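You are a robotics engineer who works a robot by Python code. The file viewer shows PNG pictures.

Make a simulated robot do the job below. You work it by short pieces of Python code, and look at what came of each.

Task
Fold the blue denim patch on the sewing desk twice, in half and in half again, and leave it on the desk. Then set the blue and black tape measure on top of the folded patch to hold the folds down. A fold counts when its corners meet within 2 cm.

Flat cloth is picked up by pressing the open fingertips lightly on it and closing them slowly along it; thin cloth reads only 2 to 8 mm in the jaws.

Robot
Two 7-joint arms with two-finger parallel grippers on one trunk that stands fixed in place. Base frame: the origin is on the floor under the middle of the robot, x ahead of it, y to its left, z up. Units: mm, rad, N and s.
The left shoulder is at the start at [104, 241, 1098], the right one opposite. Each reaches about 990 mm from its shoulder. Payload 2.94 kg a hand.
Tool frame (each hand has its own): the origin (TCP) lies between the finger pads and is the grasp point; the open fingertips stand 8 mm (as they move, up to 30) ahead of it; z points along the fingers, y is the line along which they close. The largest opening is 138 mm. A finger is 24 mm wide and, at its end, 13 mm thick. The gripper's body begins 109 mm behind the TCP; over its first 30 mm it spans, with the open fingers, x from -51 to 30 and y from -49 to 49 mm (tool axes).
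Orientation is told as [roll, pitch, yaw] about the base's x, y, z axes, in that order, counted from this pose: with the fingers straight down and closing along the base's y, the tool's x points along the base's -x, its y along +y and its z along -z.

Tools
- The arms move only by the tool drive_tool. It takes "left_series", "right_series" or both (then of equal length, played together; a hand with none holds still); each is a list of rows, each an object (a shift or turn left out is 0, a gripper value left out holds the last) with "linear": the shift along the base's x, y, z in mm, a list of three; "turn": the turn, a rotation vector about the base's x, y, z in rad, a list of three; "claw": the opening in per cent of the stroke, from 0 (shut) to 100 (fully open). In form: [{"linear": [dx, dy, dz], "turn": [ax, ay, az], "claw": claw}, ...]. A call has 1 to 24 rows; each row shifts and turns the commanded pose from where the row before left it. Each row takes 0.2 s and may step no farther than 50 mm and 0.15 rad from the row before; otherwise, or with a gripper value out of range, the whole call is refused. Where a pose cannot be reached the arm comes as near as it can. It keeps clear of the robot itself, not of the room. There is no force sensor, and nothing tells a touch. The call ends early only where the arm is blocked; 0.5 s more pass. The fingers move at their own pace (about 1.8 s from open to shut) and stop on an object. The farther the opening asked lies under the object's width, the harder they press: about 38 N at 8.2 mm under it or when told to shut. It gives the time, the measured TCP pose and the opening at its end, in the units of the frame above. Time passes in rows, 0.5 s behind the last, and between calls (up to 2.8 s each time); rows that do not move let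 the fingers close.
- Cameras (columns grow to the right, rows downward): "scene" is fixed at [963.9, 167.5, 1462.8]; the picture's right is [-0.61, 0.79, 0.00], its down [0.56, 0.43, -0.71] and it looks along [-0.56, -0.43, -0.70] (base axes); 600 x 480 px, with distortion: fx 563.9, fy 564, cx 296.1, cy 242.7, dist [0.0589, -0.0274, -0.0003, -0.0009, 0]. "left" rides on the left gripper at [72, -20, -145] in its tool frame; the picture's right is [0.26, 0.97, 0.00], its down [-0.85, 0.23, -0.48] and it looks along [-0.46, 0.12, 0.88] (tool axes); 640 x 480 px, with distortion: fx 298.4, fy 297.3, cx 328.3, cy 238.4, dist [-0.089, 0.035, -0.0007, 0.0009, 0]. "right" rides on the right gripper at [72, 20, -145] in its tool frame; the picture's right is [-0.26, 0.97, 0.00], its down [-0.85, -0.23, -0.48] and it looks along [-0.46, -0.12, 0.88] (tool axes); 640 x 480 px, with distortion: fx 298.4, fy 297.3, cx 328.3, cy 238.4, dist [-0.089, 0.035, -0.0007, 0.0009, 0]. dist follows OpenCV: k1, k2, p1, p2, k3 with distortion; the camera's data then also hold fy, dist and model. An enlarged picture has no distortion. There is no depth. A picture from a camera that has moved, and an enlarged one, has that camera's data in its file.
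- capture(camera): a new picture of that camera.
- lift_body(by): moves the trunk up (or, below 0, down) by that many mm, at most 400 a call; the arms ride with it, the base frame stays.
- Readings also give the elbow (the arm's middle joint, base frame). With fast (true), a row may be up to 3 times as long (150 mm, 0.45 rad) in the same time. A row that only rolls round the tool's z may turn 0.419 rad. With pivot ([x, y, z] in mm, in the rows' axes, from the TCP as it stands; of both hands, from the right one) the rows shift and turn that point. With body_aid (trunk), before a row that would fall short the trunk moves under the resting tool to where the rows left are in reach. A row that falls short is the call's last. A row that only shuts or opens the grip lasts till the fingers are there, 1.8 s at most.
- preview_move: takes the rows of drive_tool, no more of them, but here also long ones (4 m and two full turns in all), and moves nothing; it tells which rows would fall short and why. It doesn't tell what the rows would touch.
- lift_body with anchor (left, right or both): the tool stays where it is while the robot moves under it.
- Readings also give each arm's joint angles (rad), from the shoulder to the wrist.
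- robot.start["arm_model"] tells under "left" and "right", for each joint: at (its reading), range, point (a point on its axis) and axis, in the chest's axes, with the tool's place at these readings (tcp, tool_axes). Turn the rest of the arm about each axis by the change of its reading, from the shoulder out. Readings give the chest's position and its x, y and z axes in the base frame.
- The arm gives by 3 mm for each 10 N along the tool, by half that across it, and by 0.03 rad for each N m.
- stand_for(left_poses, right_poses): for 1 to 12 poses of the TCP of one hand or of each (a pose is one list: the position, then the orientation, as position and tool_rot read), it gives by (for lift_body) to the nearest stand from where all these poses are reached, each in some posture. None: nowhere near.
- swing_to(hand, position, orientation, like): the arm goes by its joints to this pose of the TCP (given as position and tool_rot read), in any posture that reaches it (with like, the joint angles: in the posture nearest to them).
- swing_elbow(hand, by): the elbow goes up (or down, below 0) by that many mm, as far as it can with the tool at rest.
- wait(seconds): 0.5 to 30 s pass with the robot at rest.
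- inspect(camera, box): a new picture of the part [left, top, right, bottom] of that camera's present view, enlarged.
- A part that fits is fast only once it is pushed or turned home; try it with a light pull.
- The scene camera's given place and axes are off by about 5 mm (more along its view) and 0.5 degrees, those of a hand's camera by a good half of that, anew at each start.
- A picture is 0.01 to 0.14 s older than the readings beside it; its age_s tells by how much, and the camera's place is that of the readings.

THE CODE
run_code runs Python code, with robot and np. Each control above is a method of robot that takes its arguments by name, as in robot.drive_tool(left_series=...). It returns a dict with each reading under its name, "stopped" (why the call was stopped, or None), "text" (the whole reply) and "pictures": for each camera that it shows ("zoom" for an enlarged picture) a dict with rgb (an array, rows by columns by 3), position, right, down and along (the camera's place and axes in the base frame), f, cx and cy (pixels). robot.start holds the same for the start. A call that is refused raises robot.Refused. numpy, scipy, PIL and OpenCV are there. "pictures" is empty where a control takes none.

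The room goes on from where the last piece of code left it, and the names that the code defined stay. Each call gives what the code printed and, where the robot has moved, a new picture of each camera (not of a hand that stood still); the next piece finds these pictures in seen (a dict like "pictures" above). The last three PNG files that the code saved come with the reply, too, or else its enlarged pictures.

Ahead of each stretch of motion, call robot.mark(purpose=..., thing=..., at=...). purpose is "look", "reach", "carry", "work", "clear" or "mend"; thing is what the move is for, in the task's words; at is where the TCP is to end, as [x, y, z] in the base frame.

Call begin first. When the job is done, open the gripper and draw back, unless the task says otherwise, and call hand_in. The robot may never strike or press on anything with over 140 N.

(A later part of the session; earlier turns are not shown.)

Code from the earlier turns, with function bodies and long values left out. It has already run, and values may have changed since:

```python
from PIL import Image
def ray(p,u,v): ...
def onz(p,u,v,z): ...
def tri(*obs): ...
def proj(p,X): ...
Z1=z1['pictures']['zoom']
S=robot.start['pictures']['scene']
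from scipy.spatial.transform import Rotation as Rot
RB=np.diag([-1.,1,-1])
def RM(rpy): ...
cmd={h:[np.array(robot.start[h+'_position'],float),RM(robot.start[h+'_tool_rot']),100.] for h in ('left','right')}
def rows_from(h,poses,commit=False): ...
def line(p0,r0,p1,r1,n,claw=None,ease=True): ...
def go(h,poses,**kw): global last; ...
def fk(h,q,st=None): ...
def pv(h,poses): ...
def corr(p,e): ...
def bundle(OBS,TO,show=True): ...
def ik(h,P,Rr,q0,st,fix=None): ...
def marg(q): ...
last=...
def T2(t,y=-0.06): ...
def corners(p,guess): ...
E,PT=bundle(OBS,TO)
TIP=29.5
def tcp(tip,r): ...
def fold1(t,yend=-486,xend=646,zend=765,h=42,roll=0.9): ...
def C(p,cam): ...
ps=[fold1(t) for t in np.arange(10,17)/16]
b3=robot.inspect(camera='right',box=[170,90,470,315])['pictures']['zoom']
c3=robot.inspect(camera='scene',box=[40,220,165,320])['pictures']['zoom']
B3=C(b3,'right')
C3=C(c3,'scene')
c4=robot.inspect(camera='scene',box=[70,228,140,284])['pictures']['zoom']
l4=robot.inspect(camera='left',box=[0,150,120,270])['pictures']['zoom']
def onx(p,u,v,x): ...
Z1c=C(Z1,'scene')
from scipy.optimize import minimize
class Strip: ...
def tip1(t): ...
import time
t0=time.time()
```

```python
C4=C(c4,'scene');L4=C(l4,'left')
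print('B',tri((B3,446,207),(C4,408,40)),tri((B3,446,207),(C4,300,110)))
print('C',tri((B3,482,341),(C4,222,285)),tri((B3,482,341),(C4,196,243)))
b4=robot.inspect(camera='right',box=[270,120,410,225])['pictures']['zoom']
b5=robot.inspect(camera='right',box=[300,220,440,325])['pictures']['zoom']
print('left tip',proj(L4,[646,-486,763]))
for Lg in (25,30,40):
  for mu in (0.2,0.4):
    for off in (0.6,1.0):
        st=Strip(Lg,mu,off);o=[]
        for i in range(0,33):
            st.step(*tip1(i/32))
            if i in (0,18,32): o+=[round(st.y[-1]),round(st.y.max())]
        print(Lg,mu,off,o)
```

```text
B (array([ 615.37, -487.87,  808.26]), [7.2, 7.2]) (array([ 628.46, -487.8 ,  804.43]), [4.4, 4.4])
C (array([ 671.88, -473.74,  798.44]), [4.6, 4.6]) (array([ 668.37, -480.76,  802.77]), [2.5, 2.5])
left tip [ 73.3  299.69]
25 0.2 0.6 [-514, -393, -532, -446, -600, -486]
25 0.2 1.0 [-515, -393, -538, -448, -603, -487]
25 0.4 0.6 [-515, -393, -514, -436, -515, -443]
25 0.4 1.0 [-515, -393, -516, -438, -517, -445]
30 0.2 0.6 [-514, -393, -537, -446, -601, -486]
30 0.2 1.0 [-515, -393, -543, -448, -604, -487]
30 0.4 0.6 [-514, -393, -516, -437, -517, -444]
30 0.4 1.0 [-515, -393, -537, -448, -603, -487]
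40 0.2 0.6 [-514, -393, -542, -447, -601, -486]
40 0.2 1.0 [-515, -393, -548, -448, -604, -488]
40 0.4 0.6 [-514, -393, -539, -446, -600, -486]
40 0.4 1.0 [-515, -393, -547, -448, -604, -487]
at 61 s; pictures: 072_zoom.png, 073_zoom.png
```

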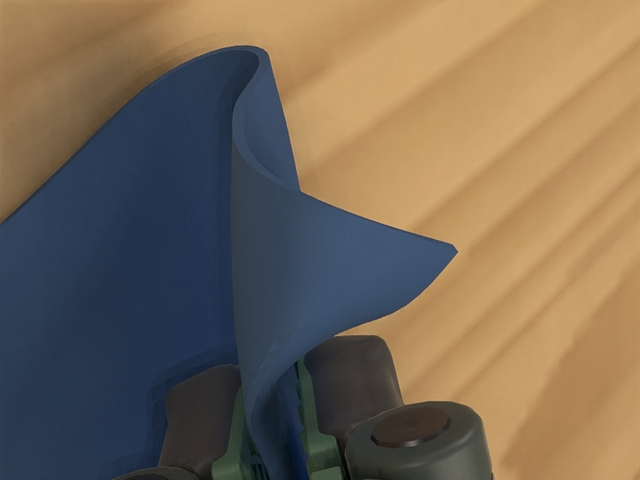

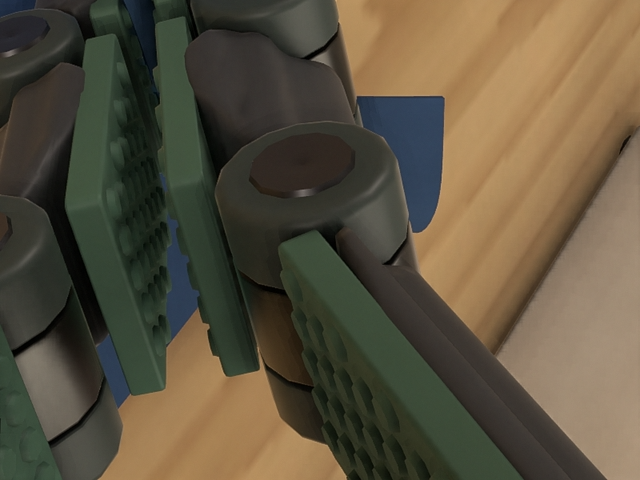

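```python
import copy
t0=time.time()
sets=[(18,0.15,0.9),(20,0.2,0.9),(22,0.25,0.9),(25,0.3,0.6),(25,0.35,1.0),(30,0.38,0.6),(30,0.45,1.0)]
def path(way,n=8):
    out=[]
    for A,B in zip(way[:-1],way[1:]):
        for i in range(1,n+1): out.append(np.array(A)+(np.array(B)-np.array(A))*i/n)
    return out
cands={'hi0.9':[(-486,17,.9),(-488,50,.9),(-503,50,.9),(-515,42,.9),(-520,30,.9)],
'hi1.3':[(-486,17,.9),(-488,50,1.2),(-503,50,1.3),(-515,42,1.3),(-520,30,1.3)],
'hi1.55':[(-486,17,.9),(-488,55,1.3),(-503,58,1.55),(-510,56,1.55),(-520,56,1.55)]}
for Lg,mu,off in sets:
    st=Strip(Lg,mu,off)
    for i in range(0,33): st.step(*tip1(i/32))
    e0=round(st.y[-1])
    st=Strip(Lg,5,off)
    for i in range(0,33):
        (y_,z_),r_=tip1(i/32); s_=(y_+388.5)/(-486+388.5); st.step((-421.5+s_*(-486+421.5),z_),r_)
    st.mu=mu;o={}
    for k,w in cands.items():
        s2=copy.deepcopy(st);o[k]=[]
        for j,q in enumerate(path(w)):
            s2.step(q[:2],q[2])
            if j%8==7:o[k].append(round(s2.y[-1]))
    print(Lg,mu,off,e0,round(st.y[-1]),round(st.y.max()),o)
print(time.time()-t0)
```

```text
18 0.15 0.9 -602 -548 -458 {'hi0.9': [-580, -582, -604, -625], 'hi1.3': [-576, -577, -595, -618], 'hi1.55': [-570, -570, -572, -580]}
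20 0.2 0.9 -602 -548 -458 {'hi0.9': [-549, -553, -554, -554], 'hi1.3': [-549, -551, -552, -553], 'hi1.55': [-549, -551, -554, -557]}
22 0.25 0.9 -602 -548 -458 {'hi0.9': [-548, -550, -550, -551], 'hi1.3': [-548, -550, -550, -551], 'hi1.55': [-548, -550, -551, -552]}
25 0.3 0.6 -516 -547 -458 {'hi0.9': [-548, -549, -549, -550], 'hi1.3': [-548, -549, -549, -550], 'hi1.55': [-548, -549, -549, -550]}
25 0.35 1.0 -518 -548 -458 {'hi0.9': [-548, -549, -549, -550], 'hi1.3': [-548, -549, -549, -550], 'hi1.55': [-548, -549, -550, -550]}
30 0.38 0.6 -520 -547 -458 {'hi0.9': [-548, -548, -549, -549], 'hi1.3': [-547, -548, -549, -549], 'hi1.55': [-548, -548, -549, -549]}
30 0.45 1.0 -526 -548 -459 {'hi0.9': [-548, -549, -549, -549], 'hi1.3': [-548, -549, -549, -549], 'hi1.55': [-548, -549, -550, -550]}
56.89811730384827
at 61 s; pictures: none, as the robot has not moved
```

```python
def RT(roll,yaw): return Rot.from_euler('z',yaw)*Rot.from_euler('x',roll)
way=[([647,-486,772],0.95,-0.06),([649,-486,784],1.03,-0.04),([651,-488,793],1.1,-0.01),([653,-492,798],1.17,0.02),([654,-497,799],1.22,0.04),([655,-502,798],1.25,0.06),([656,-507,795],1.27,0.07),([656,-511,792],1.28,0.08)]
ps=[(tcp(t,RT(r,y)),RT(r,y)) for t,r,y in way]
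pv('right',ps)
robot.mark(purpose='work',thing='blue denim patch',at=[float(v) for v in ps[-1][0]])
go('right',ps)
print(last['right_joint angles'],last['right_elbow'])
b3=robot.inspect(camera='right',box=[170,90,470,315])['pictures']['zoom']
c3=robot.inspect(camera='scene',box=[30,210,155,310])['pictures']['zoom']
```

```text
right hand would fall short: row 2, 3, 4, 5, 6, 7, 8 (row 2: the arm is stretched; short by 5.0 mm and 0.035 rad; no clear posture reaches the last pose from here; with body_aid the robot looks for a place from which the rows are in reach)
stopped None | cmd [ 658.26 -539.17  800.46] [1.28, 0.0, 0.08] | meas [646.9, -510.8, 792.6] [0.996, 0.001, -0.053] gap 5.0
[1.145, 1.009, -0.421, 0.344, 1.936, -1.937, -0.307] [369.3, -494.1, 1019.9]
at 65 s; pictures: scene, right, 076_zoom.png, 077_zoom.png
```

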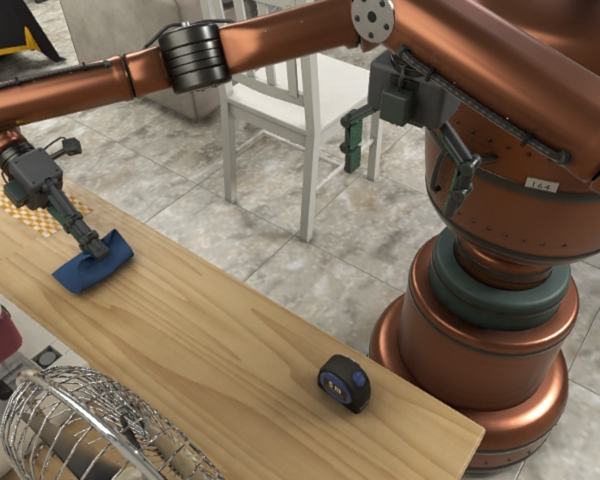

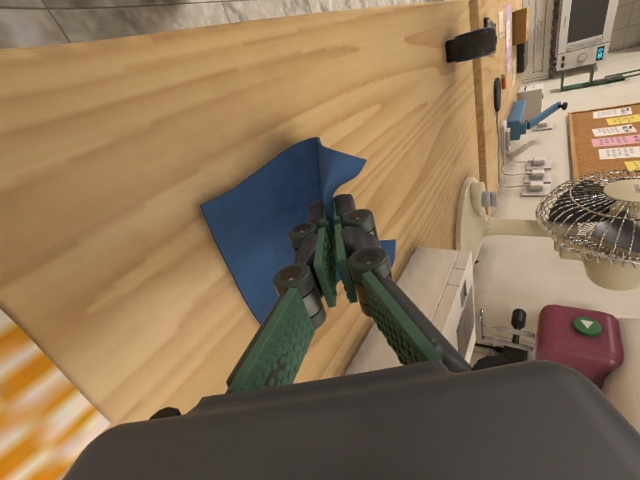

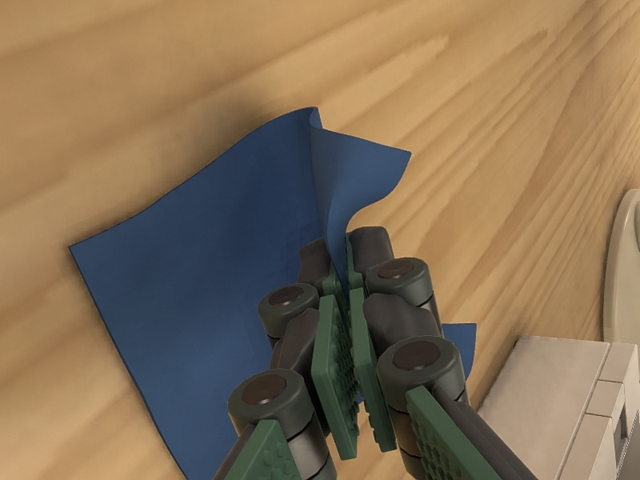

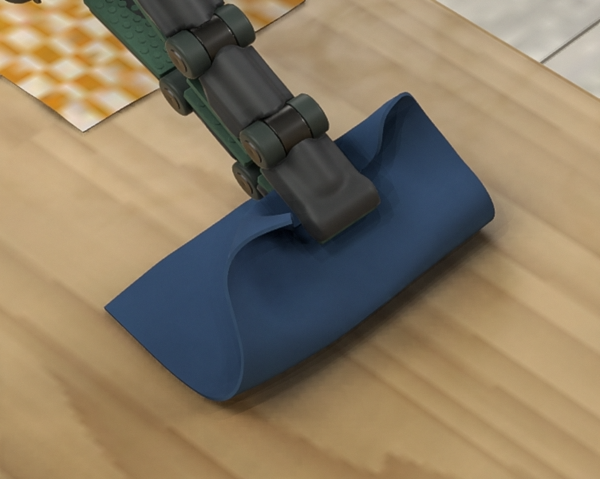

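```python
def sync(h): cmd[h]=[np.array(last[h+'_position'],float),RM(last[h+'_tool_rot']),cmd[h][2]]
def ok(h,poses):
    t=robot.preview_move(**{h+'_series':rows_from(h,poses)})['text'].split('\n')[0]
    if 'every row' not in t: print(t)
    return 'every row' in t
def tipnow(h='right'): return np.array(last[h+'_position'])+TIP*(RM(last[h+'_tool_rot']).as_matrix()@RB)[:,2]
sync('right')
B3=C(b3,'right');C3=C(c3,'scene')
print('A',onz(B3,69,247,752),'edge',onz(B3,185,475,752),'D',onz(C3,105,308,752),'fold',onz(C3,228,401,754),onz(C3,492,220,756),'tip',tipnow())
for r in (0.95,0.9,0.85,0.8,0.75):
    print(r,ok('right',[(tcp(t,RT(r,0.07)),RT(r,0.07)) for t in ([653,-495,798],[656,-517,785])]))
R_=RT(1.25,0.07)
print(robot.stand_for(right_poses=[[*map(float,tcp([656,-520,785],R_)),*map(float,R_.as_euler('xyz'))]])['text'])
```

```text
A [ 604.54 -549.73  752.  ] edge [ 677.69 -554.25  752.  ] D [ 711.62 -549.44  752.  ] fold [ 712.91 -477.99  754.  ] [ 602.55 -469.82  756.  ] tip [ 648.2  -486.07  776.56]
right hand would fall short: row 1, 2 (row 1: the arm is stretched; short by 25.0 mm and 0.122 rad; the last pose is in reach with the trunk moved by -150.0 mm; with body_aid the robot looks for a place from which the rows are in reach)
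0.95 False
right hand would fall short: row 1, 2 (row 1: joint 6 at its end (1 is at the shoulder); short by 20.0 mm and 0.105 rad; the last pose is in reach with the trunk moved by -100.0 mm; with body_aid the robot looks for a place from which the rows are in reach)
0.9 False
right hand would fall short: row 1, 2 (row 1: joint 6 at its end (1 is at the shoulder); short by 10.0 mm and 0.07 rad; the last pose is in reach with the trunk moved by -100.0 mm; with body_aid the robot looks for a place from which the rows are in reach)
0.85 False
right hand would fall short: row 2 (row 2: joint 6 at its end (1 is at the shoulder); short by 19.0 mm and 0.0 rad; the last pose is in reach with the trunk moved by -50.0 mm; with body_aid the robot looks for a place from which the rows are in reach)
0.8 False
right hand would fall short: row 2 (row 2: the arm is stretched; short by 6.0 mm and 0.0 rad; the last pose is in reach with the trunk moved by -50.0 mm; with body_aid the robot looks for a place from which the rows are in reach)
0.75 False
by: None
at 68 s; pictures: scene
```

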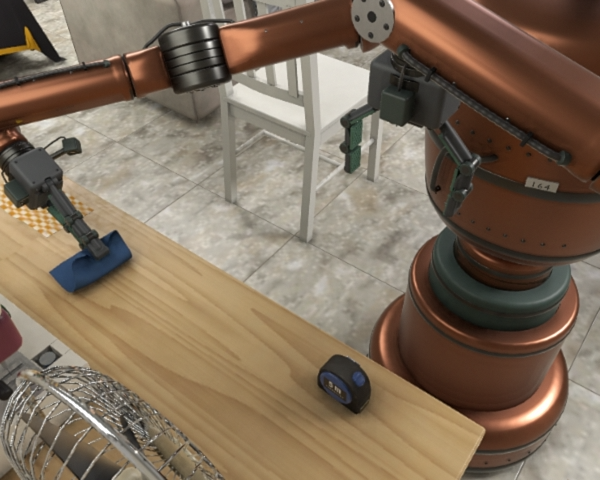

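```python
for yy in (-250,-280,-310,-340):
    for lean in (0,-0.3):
        print(yy,lean,ok('left',[([600,-34,900],RM([0,0,0.05])),([600,-34,790],RM([0,0,0.05])),([600,-34,850],RM([0,0,0.05])),([635,yy,795],RM([lean,0,0]))]))
for yf in (-320,-360):
    w=[([650,-440,800],0.6,-0.04),([645,yf+110,798],0,0),([645,yf+70,800],0.7,0),([645,yf+30,782],1.25,0),([645,yf-10,790],1.25,0)]
    ps=[(tcp(t,RT(r,y)),RT(r,y)) for t,r,y in w]
    print(yf,ok('right',ps))
    print(ok('right',ps+[([690,yf+40,850],T2(0,0)),([690,yf+40,779],T2(0,0)),([630,yf+40,810],T2(-0.6,0)),([580,yf+40,780],T2(-1.1,0))]))
```

```text
-250 0 True
-250 -0.3 True
left hand would fall short: row 4 (row 4: joint 4 at its end (1 is at the shoulder); short by 23.0 mm and 0.0 rad; the last pose is in reach with the trunk moved by -50.0 mm; with body_aid the robot looks for a place from which the rows are in reach)
-280 0 False
-280 -0.3 True
left hand would fall short: row 4 (row 4: joint 4 at its end (1 is at the shoulder); short by 50.0 mm and 0.017 rad; the last pose is in reach with the trunk moved by -100.0 mm; with body_aid the robot looks for a place from which the rows are in reach)
-310 0 False
-310 -0.3 True
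left hand would fall short: row 4 (row 4: joint 4 at its end (1 is at the shoulder); short by 78.0 mm and 0.0 rad; no clear posture reaches the last pose from here; it does with the tool turned by [-0.367, -0.367, 0.0] rad about the base axes; with body_aid the robot looks for a place from which the rows are in reach)
-340 0 False
left hand would fall short: row 4 (row 4: joint 4 at its end (1 is at the shoulder); short by 13.0 mm and 0.017 rad; another posture of the arm reaches the last pose; with body_aid the robot looks for a place from which the rows are in reach)
-340 -0.3 False
-320 True
True
-360 True
True
at 71 s; pictures: scene
```

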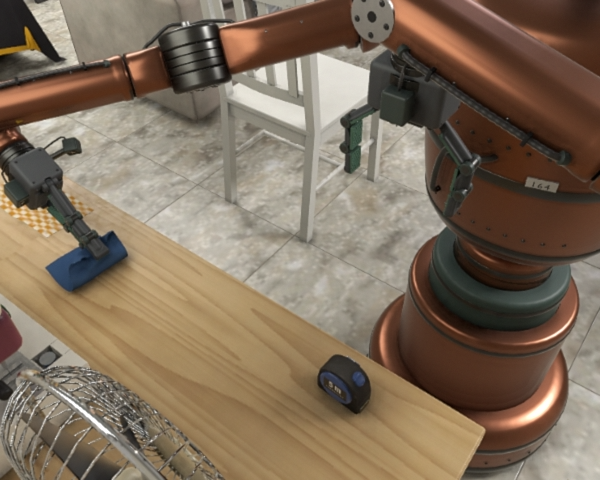

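```python
def gok(h,ps,**kw):
    if ok(h,ps): return go(h,ps,**kw)
    print('NOT MOVED')
t0_=tipnow();n=11;ps=[]
for i in range(1,n+1):
    t=i/n;s=0.4*t+0.6*(3*t*t-2*t**3)
    tip=[t0_[0]+(632-t0_[0])*min(1,s*1.6),t0_[1]+(-200-t0_[1])*s,t0_[2]+(796-t0_[2])*min(1,t*3)]
    r=RT(1.0+(0.2-1.0)*min(1,t*1.15),-0.05+0.02*t)
    ps.append((tcp(tip,r),r))
robot.mark(purpose='mend',thing='blue denim patch',at=[float(v) for v in ps[-1][0]])
gok('right',ps)
print(last['time_s'],last['right_joint angles'],last['right_elbow'])
b3=robot.inspect(camera='right',box=[130,90,470,345])['pictures']['zoom']
c3=robot.inspect(camera='scene',box=[130,275,280,395])['pictures']['zoom']
```

```text
stopped stopped in row 6 (right hand): the arm was blocked; the commanded pose is now the measured one | cmd [ 631.82 -205.86  824.91] [0.2, 0.0, -0.03] | meas [636.5, -410.8, 821.7] [0.654, 0.001, -0.033] gap 4.1
73.0 [0.918, 1.333, -0.632, 1.436, 2.077, -1.443, 0.278] [277.7, -576.0, 1046.2]
at 73 s; pictures: scene, right, 101_zoom.png, 102_zoom.png
```

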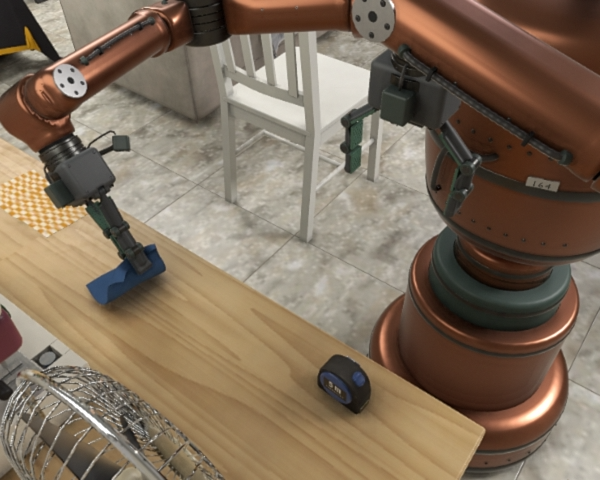

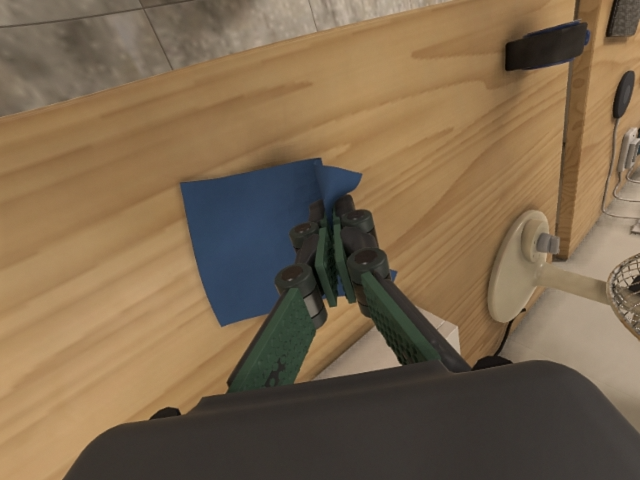

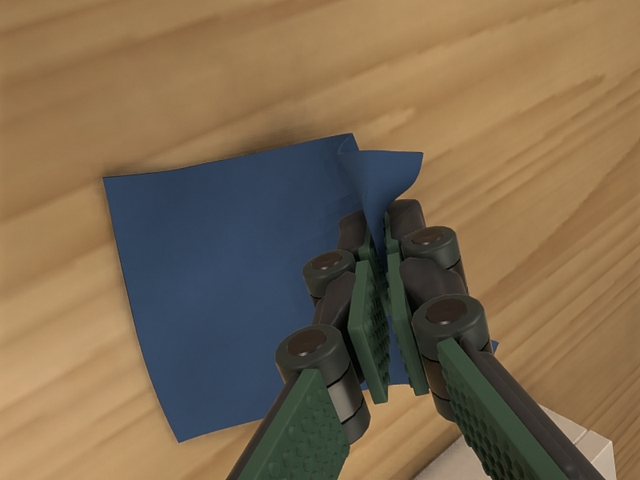

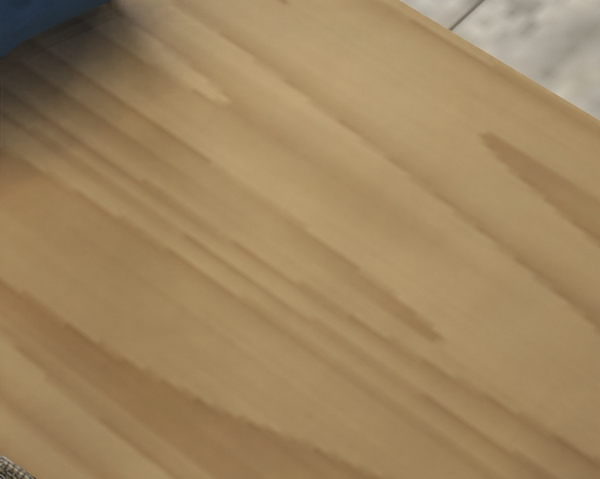

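```python
print(last['text'])
sync('right')
B3=C(b3,'right')
c3=robot.inspect(camera='scene',box=[75,235,175,315])['pictures']['zoom'];C3=C(c3,'scene')
print('A',onz(B3,104,178,752),'D',onz(B3,178,441,752),'tip',tipnow())
l4=robot.inspect(camera='left',box=[0,130,200,280])['pictures']['zoom']
b6=robot.inspect(camera='right',box=[130,90,470,345])['pictures']['zoom']
```

```text
time_s: 73.0
left_position: [426.1, -73.9, 992.0]
left_tool_rot: [0.003, 0.002, 0.001]
left_finger_gap: 138.2
left_joint angles: [1.81, 0.499, -1.007, 1.702, -1.408, 1.836, -1.524]
left_elbow: [474.8, 255.6, 1154.5]
right_position: [636.5, -410.8, 821.7]
right_tool_rot: [0.654, 0.001, -0.033]
right_finger_gap: 4.1
right_joint angles: [0.918, 1.333, -0.632, 1.436, 2.077, -1.443, 0.278]
right_elbow: [277.7, -576.0, 1046.2]
right joints allow a turn about the tool's z of: [2.793, -3.316]
trunk travel left (down, up): [-252.0, 482.0]
chest position: [59.0, 0.2, 1080.9]
chest axes: [[0.9865, -0.0001, -0.1636], [0.0001, 1.0, 0.0002], [0.1636, -0.0002, 0.9865]]
stopped in row 6 (right hand): the arm was blocked; the commanded pose is now the measured one
A [ 587.75 -461.34  752.  ] D [ 690.34 -487.16  752.  ] tip [ 637.07 -392.86  798.29]
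at 76 s; pictures: 104_zoom.png, 105_zoom.png, 106_zoom.png
```

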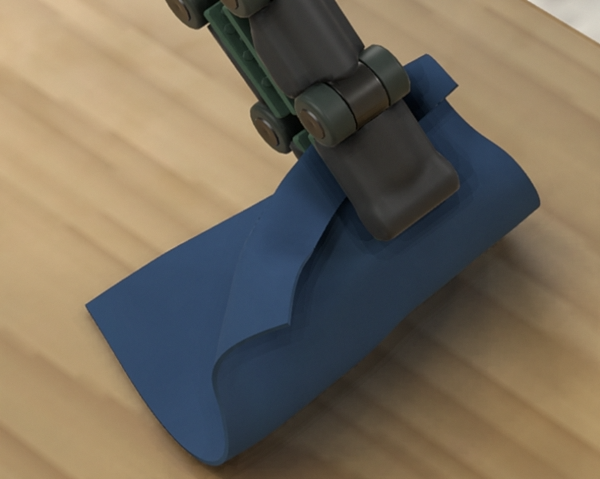

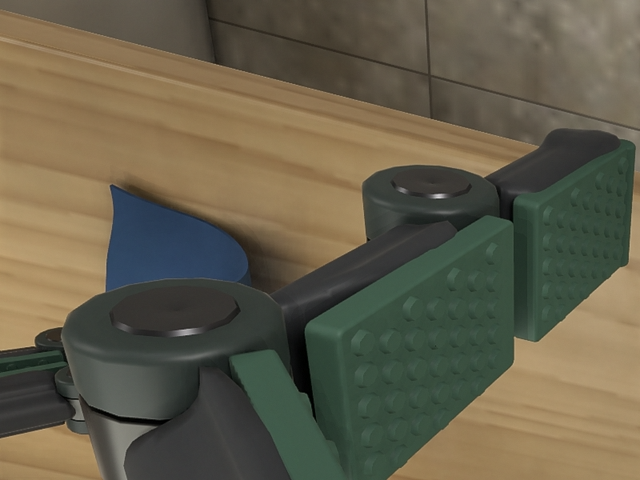

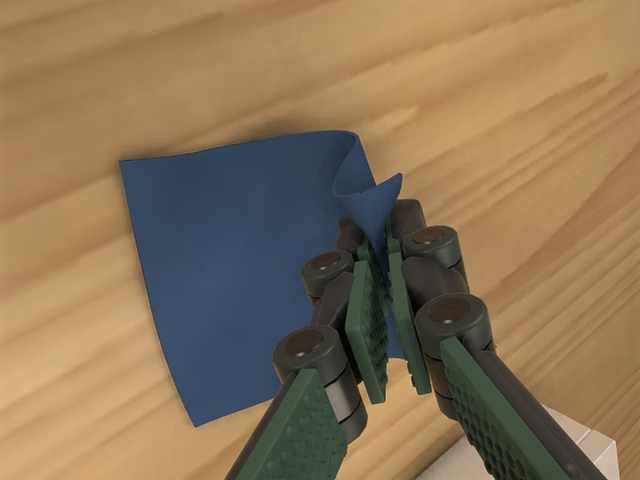

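```python
Sc=C(S,'scene')
print('chair legs',[onz(Sc,*q,0) for q in [(305,240),(232,200),(373,180)]])
ims=[]
for i in range(6):
    w=robot.wait(seconds=0.5)
    p=robot.capture(camera='right')['pictures']['right']
    ims.append(p['rgb'][130:350,160:420]);print(w['time_s'],w['right_finger_gap'],w['right_position'])
Image.fromarray(np.vstack([np.hstack(ims[:3]),np.hstack(ims[3:])])).resize((1170,660)).save('watch.png')
```

```text
chair legs [array([-221.85, -709.71,    0.  ]), array([ -227.96, -1075.58,     0.  ]), array([-671.7 , -696.17,    0.  ])]
79.2 2.9 [637.3, -411.5, 819.1]
79.8 1.2 [637.3, -411.7, 819.4]
80.3 3.4 [637.3, -411.3, 819.5]
80.9 3.4 [637.3, -411.5, 819.2]
81.4 3.4 [637.4, -411.6, 819.6]
82.0 3.4 [637.4, -411.0, 819.3]
at 82 s; pictures: scene, watch.png
```

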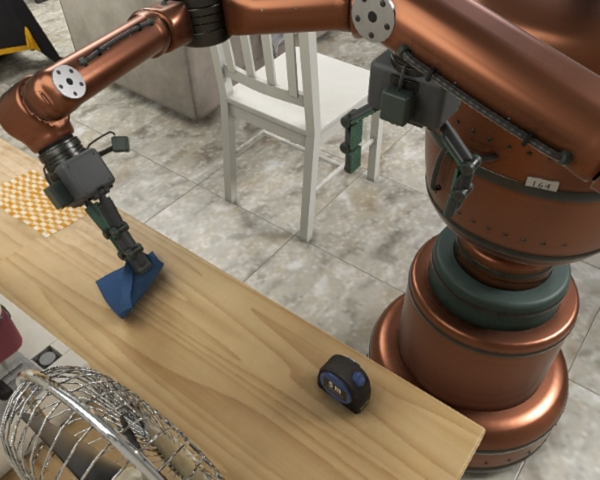

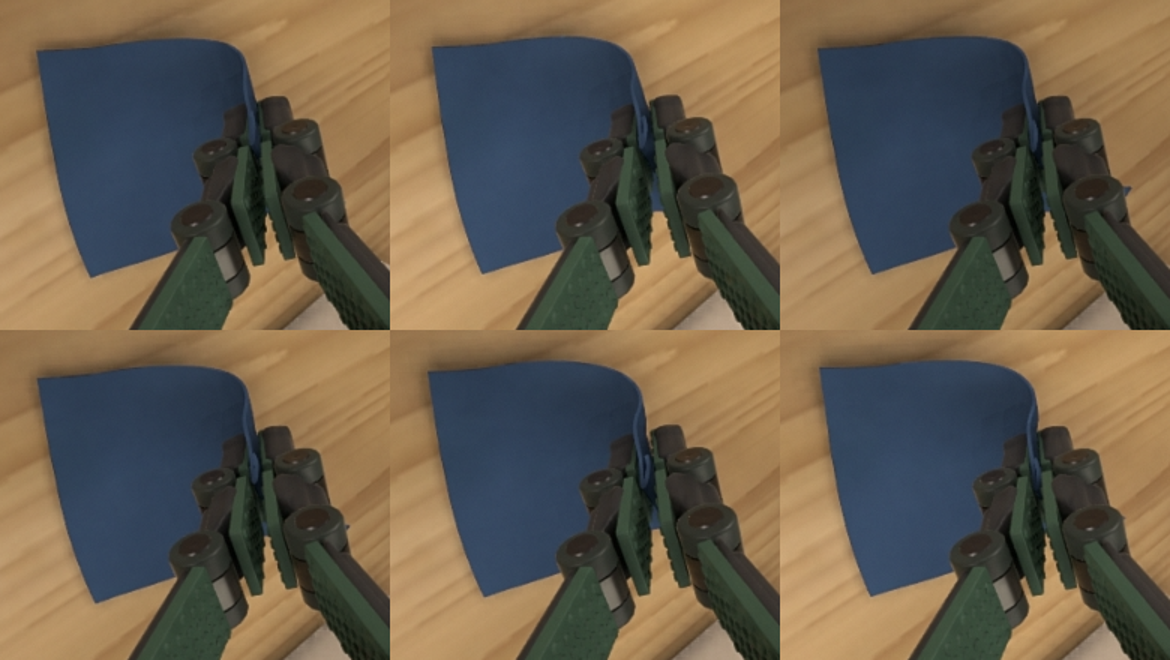

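```python
last=w;sync('right')
t0_=tipnow();n=10;ps=[]
for i in range(1,n+1):
    t=i/n;s=0.5*t+0.5*(3*t*t-2*t**3)
    tip=[t0_[0]+(632-t0_[0])*s,t0_[1]+(-215-t0_[1])*s,t0_[2]+(797-t0_[2])*s]
    r=RT(0.654+(0.35-0.654)*s,-0.033)
    ps.append((tcp(tip,r),r))
robot.mark(purpose='mend',thing='blue denim patch',at=[float(v) for v in ps[-1][0]])
gok('right',ps)
print(last['time_s'],last['right_joint angles'],last['right_elbow'])
b3=robot.inspect(camera='right',box=[130,90,470,345])['pictures']['zoom']
c3=robot.inspect(camera='scene',box=[130,270,280,390])['pictures']['zoom']
l3=robot.inspect(camera='left',box=[20,150,260,330])['pictures']['zoom']
```

```text
stopped None | cmd [ 631.67 -225.11  824.71] [0.35, 0.0, -0.033] | meas [631.6, -225.0, 826.3] [0.348, 0.001, -0.038] gap 0.9
84.6 [1.148, 1.164, -0.838, 1.878, 1.679, -1.41, 0.953] [342.5, -528.9, 1041.3]
at 85 s; pictures: scene, right, 122_zoom.png, 123_zoom.png, 124_zoom.png
```

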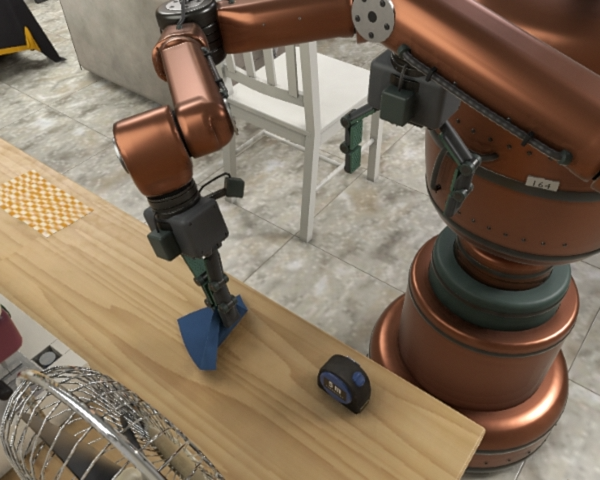

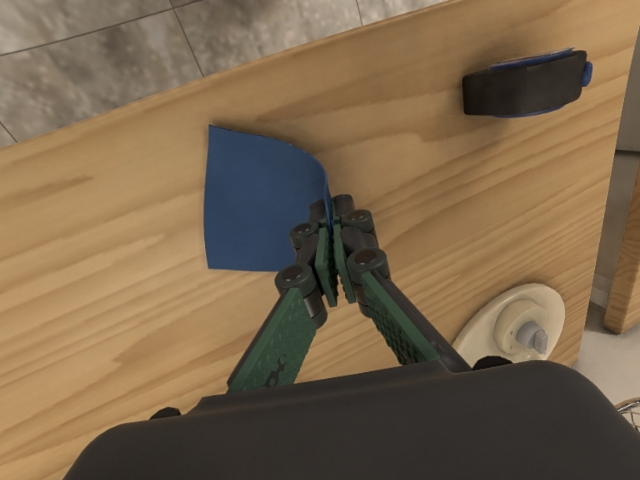

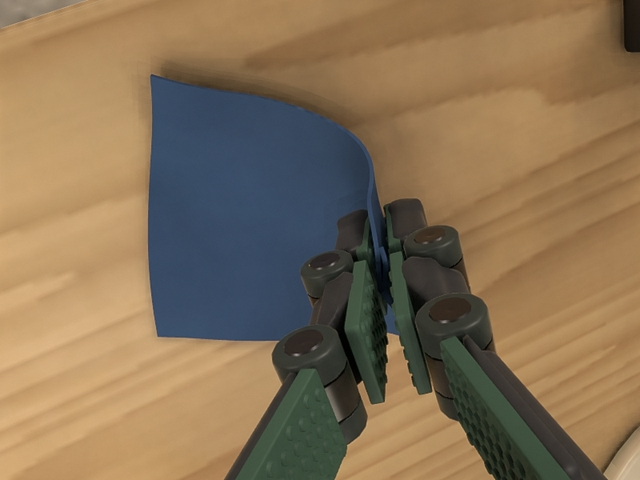

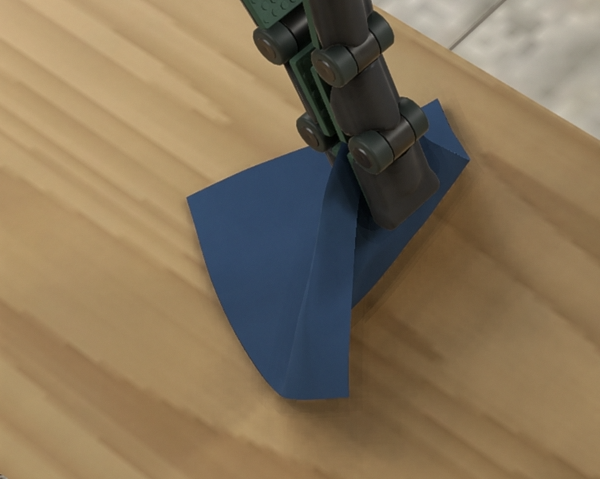

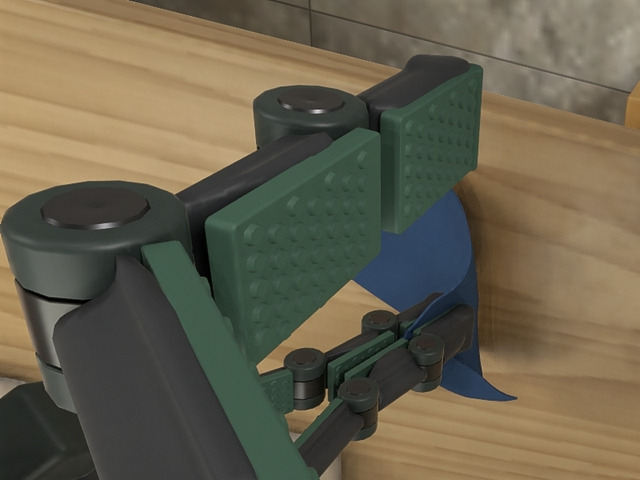

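```python
B3=C(b3,'right');C3=C(c3,'scene');L3=C(l3,'left')
print('A',onz(B3,151,75,753),'D',onz(B3,158,336,752),tri((B3,158,336),(C3,187,198)))
print('B',tri((C3,438,98),(L3,436,293)),'C',tri((C3,349,398),(L3,516,398)),'tip',tipnow())
```

```text
A [ 557.12 -266.88  753.  ] D [ 651.5  -312.36  752.  ] (array([ 652.02, -313.06,  751.62]), [0.6, 0.6])
B (array([ 597.87, -221.16,  826.2 ]), [1.8, 1.8]) C (array([ 694.17, -184.45,  785.79]), [1.1, 1.1]) tip [ 631.95 -214.95  798.57]
at 85 s; pictures: none, as the robot has not moved
```

```python
t0_=tipnow();n=6;ps=[]
for i in range(1,n+1):
    t=i/n;s=0.5*t+0.5*(3*t*t-2*t**3)
    tip=[t0_[0]+(640-t0_[0])*s,t0_[1]+(-195-t0_[1])*s,t0_[2]+(768-t0_[2])*s]
    r=RT(0.35+(-0.1-0.35)*s,-0.033+0.3*s)
    ps.append((tcp(tip,r),r))
r=ps[-1][1]
ps.append((tcp([640,-195,768],r),r,26))
for tip,ro,ya in [([639,-190,780],-0.08,0.2),([638,-185,795],-0.05,0.12),([638,-183,803],-0.03,0.05)]:
    ps.append((tcp(tip,RT(ro,ya)),RT(ro,ya)))
robot.mark(purpose='mend',thing='blue denim patch',at=[float(v) for v in ps[-1][0]])
gok('right',ps)
print(last['time_s'],last['right_joint angles'],last['right_elbow'])
b3=robot.inspect(camera='right',box=[130,90,470,345])['pictures']['zoom']
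c3=robot.inspect(camera='scene',box=[150,275,300,395])['pictures']['zoom']
```

```text
stopped None | cmd [ 637.96 -182.12  832.49] [-0.03, 0.0, 0.05] | meas [637.5, -181.6, 834.0] [-0.031, 0.001, 0.048] gap 35.8
87.5 [1.365, 0.942, -1.021, 1.85, 1.478, -1.71, 1.119] [412.8, -450.3, 1054.8]
at 88 s; pictures: scene, right, 128_zoom.png, 129_zoom.png
```

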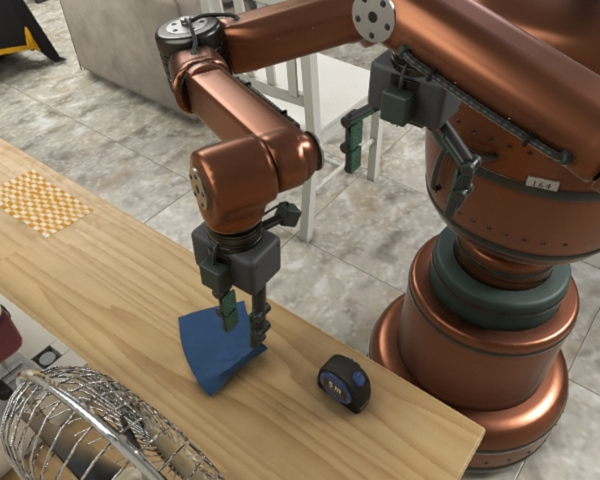

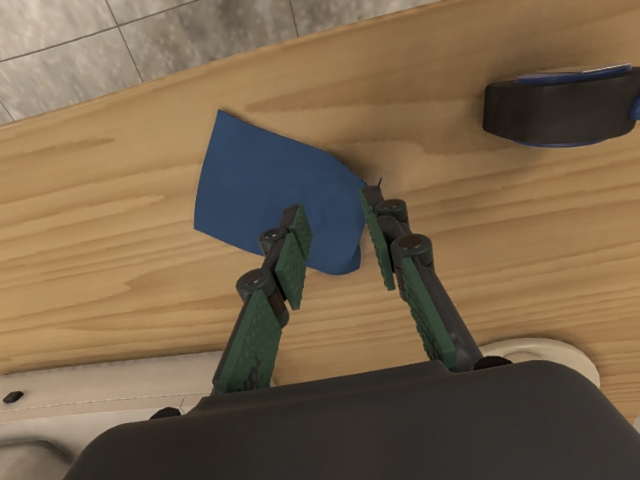

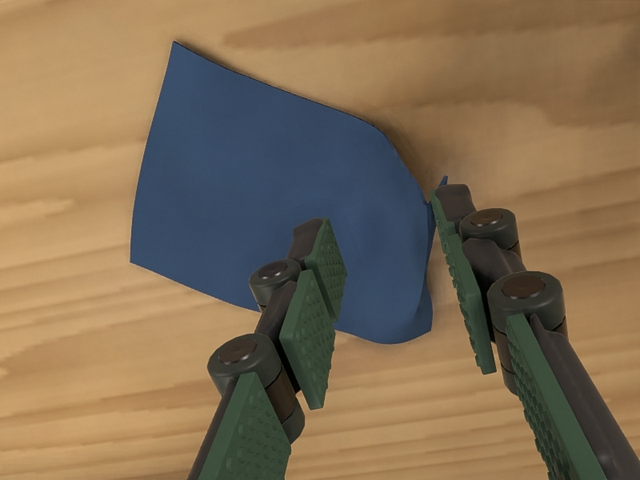

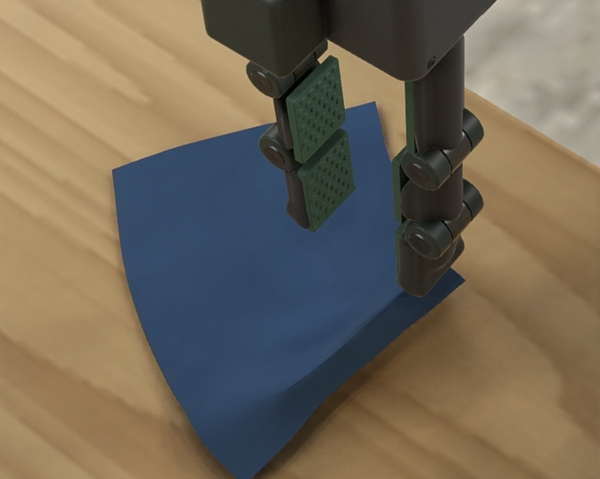

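```python
b3=robot.inspect(camera='right',box=[170,90,430,285])['pictures']['zoom']
c3=robot.inspect(camera='scene',box=[160,290,295,398])['pictures']['zoom']
l3=robot.inspect(camera='left',box=[100,170,300,320])['pictures']['zoom']
```

```text
at 88 s; pictures: 131_zoom.png, 132_zoom.png, 133_zoom.png
```

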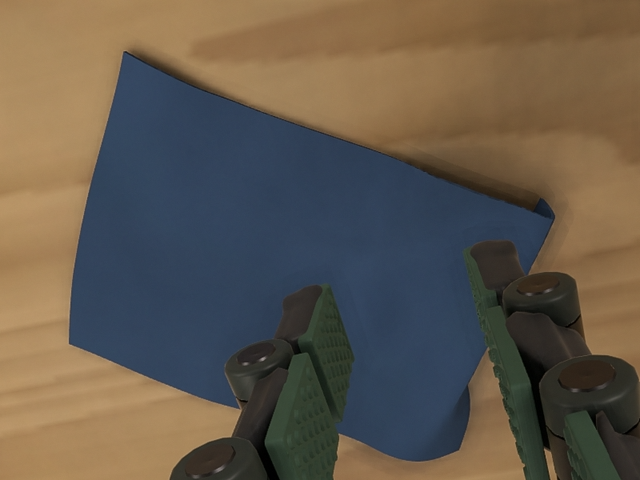

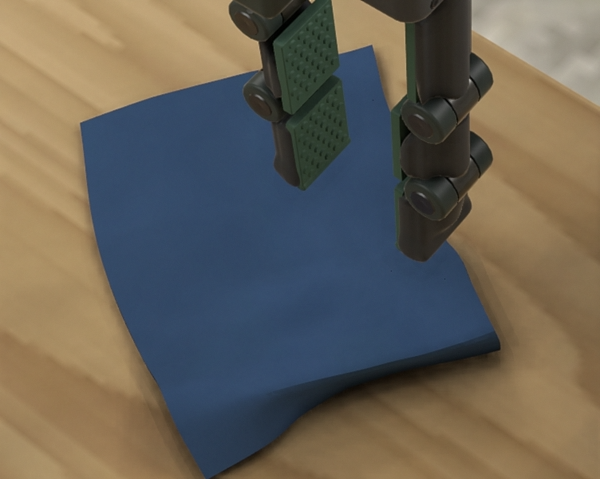

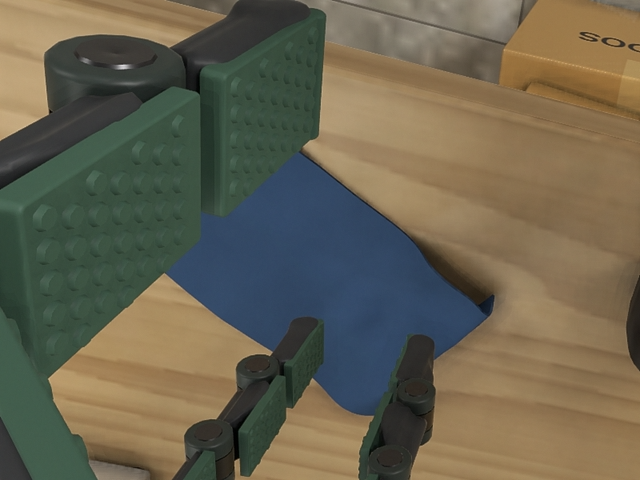

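```python
B3=C(b3,'right');C3=C(c3,'scene');L3=C(l3,'left')
print('A',tri((B3,124,52),(C3,372,45)),'D',tri((B3,69,344),(C3,80,123)))
print('Btip',tri((B3,541,199),(L3,492,295),(C3,499,349)),tri((B3,541,199),(L3,492,295)),'Bridge',tri((B3,554,218),(L3,490,316),(C3,496,332)))
print('C',tri((B3,460,450),(C3,208,480)))
c4=robot.inspect(camera='scene',box=[190,345,290,425])['pictures']['zoom']
l4=robot.inspect(camera='left',box=[195,235,275,305])['pictures']['zoom']
b4=robot.inspect(camera='right',box=[310,140,430,290])['pictures']['zoom']
```

```text
A (array([ 560.12, -254.41,  753.2 ]), [0.5, 0.5]) D (array([ 648.44, -314.96,  751.26]), [0.3, 0.3])
Btip (array([ 630.35, -138.69,  750.71]), [0.9, 0.8, 0.1]) (array([ 630.56, -138.65,  750.27]), [0.8, 0.8]) Bridge (array([ 632.8 , -136.82,  765.16]), [0.6, 0.6, 0.5])
C (array([ 723.25, -181.08,  752.  ]), [0.0, 0.0])
at 88 s; pictures: 134_zoom.png, 135_zoom.png, 136_zoom.png
```

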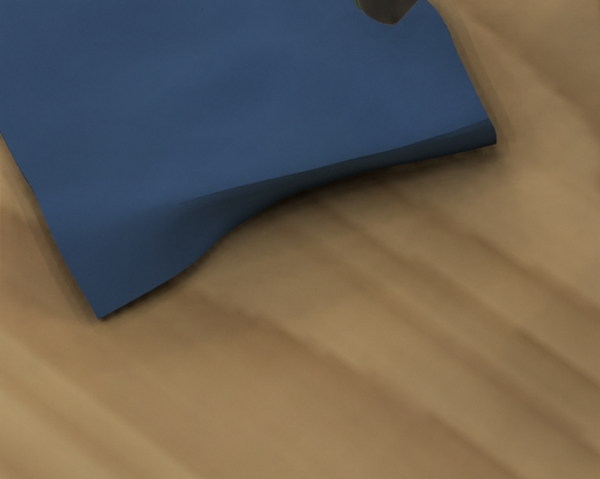

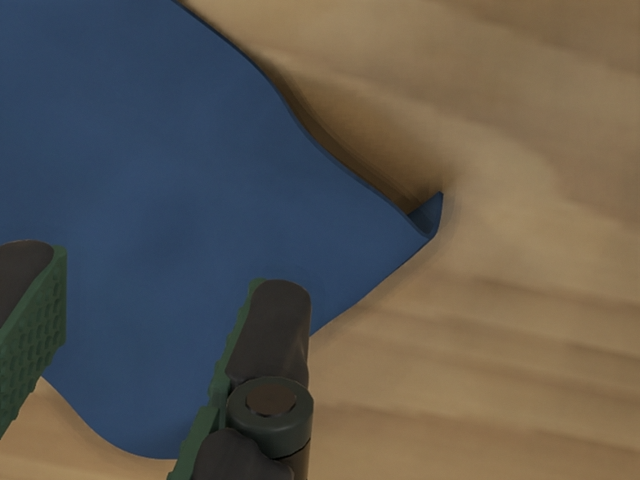

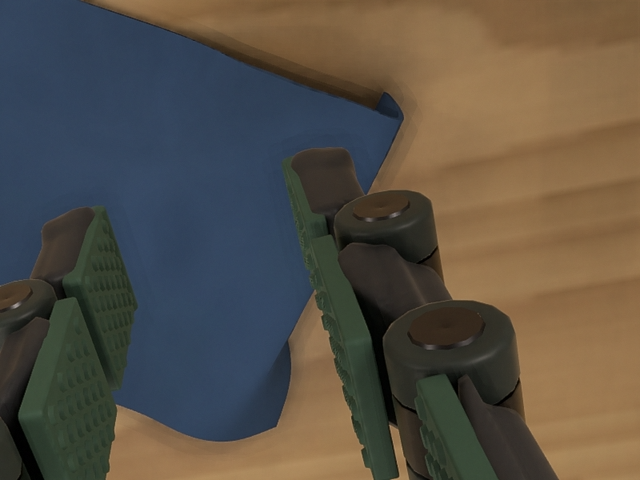

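```python
B4=C(b4,'right');C4=C(c4,'scene');L4=C(l4,'left')
def curve_x(pA,ptsA,pB,polyB):
    out=[]
    poly=np.array(polyB,float);dense=np.vstack([np.linspace(poly[i],poly[i+1],40) for i in range(len(poly)-1)])
    for q in ptsA:
        best=min(((tri((pA,*q),(pB,*d))) for d in dense),key=lambda t:t[1][0]);out.append(best);print(q,best)
print('ridge top');curve_x(L4,[(430,236),(395,270),(355,305),(315,332)],C4,[(487,118),(400,146),(300,175),(200,202),(100,230)])
print('right sil');
for q in [(403,118),(368,190),(310,295),(290,340),(291,380),(277,427)]: print(q,onz(B4,*q,765),onz(B4,*q,755))
print('low edge',[onz(C4,*q,751) for q in [(496,143),(400,166),(320,192),(250,222),(200,262),(102,319)]])
print('low edge',[onz(C4,*q,760) for q in [(496,143),(400,166),(320,192),(250,222),(200,262),(102,319)]])
```

```text
ridge top
(430, 236) (array([ 632.42, -138.17,  764.2 ]), [0.5, 0.5])
(395, 270) (array([ 642.3 , -143.72,  765.86]), [0.1, 0.1])
(355, 305) (array([ 654.42, -151.27,  766.  ]), [0.0, 0.0])
(315, 332) (array([ 665.44, -159.43,  764.98]), [0.0, 0.0])
right sil
(403, 118) [ 633.17 -136.21  765.  ] [ 636.55 -134.94  755.  ]
(368, 190) [ 649.24 -146.44  765.  ] [ 653.37 -145.64  755.  ]
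(310, 295) [ 674.8  -164.68  765.  ] [ 680.11 -164.73  755.  ]
(290, 340) [ 687.02 -171.96  765.  ] [ 692.9  -172.35  755.  ]
(291, 380) [ 699.47 -173.81  765.  ] [ 705.93 -174.28  755.  ]
(277, 427) [ 714.06 -180.23  765.  ] [ 721.2 -181.   755. ]
low edge [array([ 630.3 , -138.29,  751.  ]), array([ 649.28, -152.7 ,  751.  ]), array([ 666.37, -163.35,  751.  ]), array([ 682.61, -171.25,  751.  ]), array([ 697.73, -173.47,  751.  ]), array([ 722.57, -181.52,  751.  ])]
low edge [array([ 634.56, -134.43,  760.  ]), array([ 653.3 , -148.66,  760.  ]), array([ 670.17, -159.18,  760.  ]), array([ 686.21, -166.99,  760.  ]), array([ 701.14, -169.18,  760.  ]), array([ 725.66, -177.13,  760.  ])]
at 88 s; pictures: none, as the robot has not moved
```

```python
YAW=-0.565
p0,r0,_=cmd['right'];r1=RT(-0.02,YAW)
pe=tcp([673.7,-171.9,748],r1)
ps=line(p0,r0,pe+[0,0,27],r1,5,claw=16)
for q,dz in zip(ps,[2,3,3,2,0]): q[0][2]+=dz
ps+=[(pe+[0,0,14],r1),(pe+[0,0,4],r1),(pe,r1)]
robot.mark(purpose='reach',thing='blue denim patch',at=[float(v) for v in pe])
gok('right',ps)
print(last['time_s'],last['right_joint angles'],last['right_elbow'])
b3=robot.inspect(camera='right',box=[110,90,430,330])['pictures']['zoom']
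c3=robot.inspect(camera='scene',box=[160,290,310,410])['pictures']['zoom']
b4=robot.inspect(camera='right',box=[270,110,410,260])['pictures']['zoom']
```

```text
Traceback (most recent call last):
  File "code38", line 9, in <module>
    gok('right',ps)
    ~~~^^^^^^^^^^^^
  File "code29", line 3, in gok
    if ok(h,ps): return go(h,ps,**kw)
                        ~~^^^^^^^^^^^
  File "code4", line 26, in go
    last=robot.drive_tool(**{h+'_series':rows},**kw)
Refused: row 3 steps farther than a row can; nothing moved
at 88 s; pictures: scene
```

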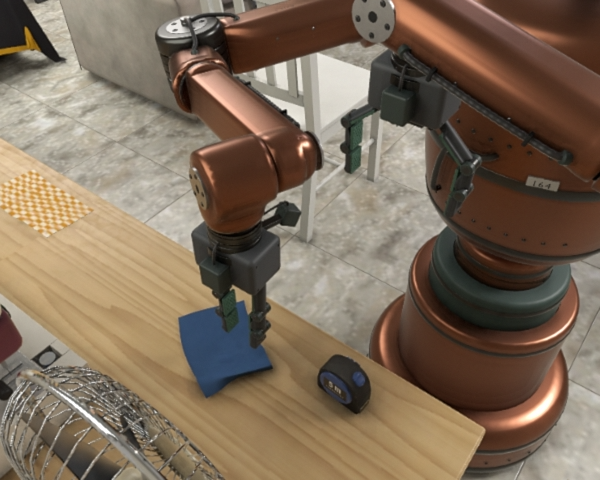

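```python
ps=line(p0,r0,pe+[0,0,27],r1,6,claw=16)
for q,dz in zip(ps,[2,3,4,3,2,0]): q[0][2]+=dz
ps+=[(pe+[0,0,14],r1),(pe+[0,0,4],r1),(pe,r1)]
robot.mark(purpose='reach',thing='blue denim patch',at=[float(v) for v in pe])
gok('right',ps)
print(last['time_s'],last['right_joint angles'],last['right_elbow'])
b3=robot.inspect(camera='right',box=[110,90,430,330])['pictures']['zoom']
c3=robot.inspect(camera='scene',box=[160,290,310,410])['pictures']['zoom']
b4=robot.inspect(camera='right',box=[270,110,410,260])['pictures']['zoom']
```

```text
stopped None | cmd [ 674.02 -171.4   777.49] [-0.02, 0.0, -0.565] | meas [674.5, -170.8, 781.0] [-0.025, 0.0, -0.565] gap 22.0
90.0 [1.333, 0.833, -1.061, 1.663, 1.395, -1.651, 1.634] [424.6, -420.1, 1025.9]
at 90 s; pictures: scene, right, 142_zoom.png, 143_zoom.png, 144_zoom.png
```

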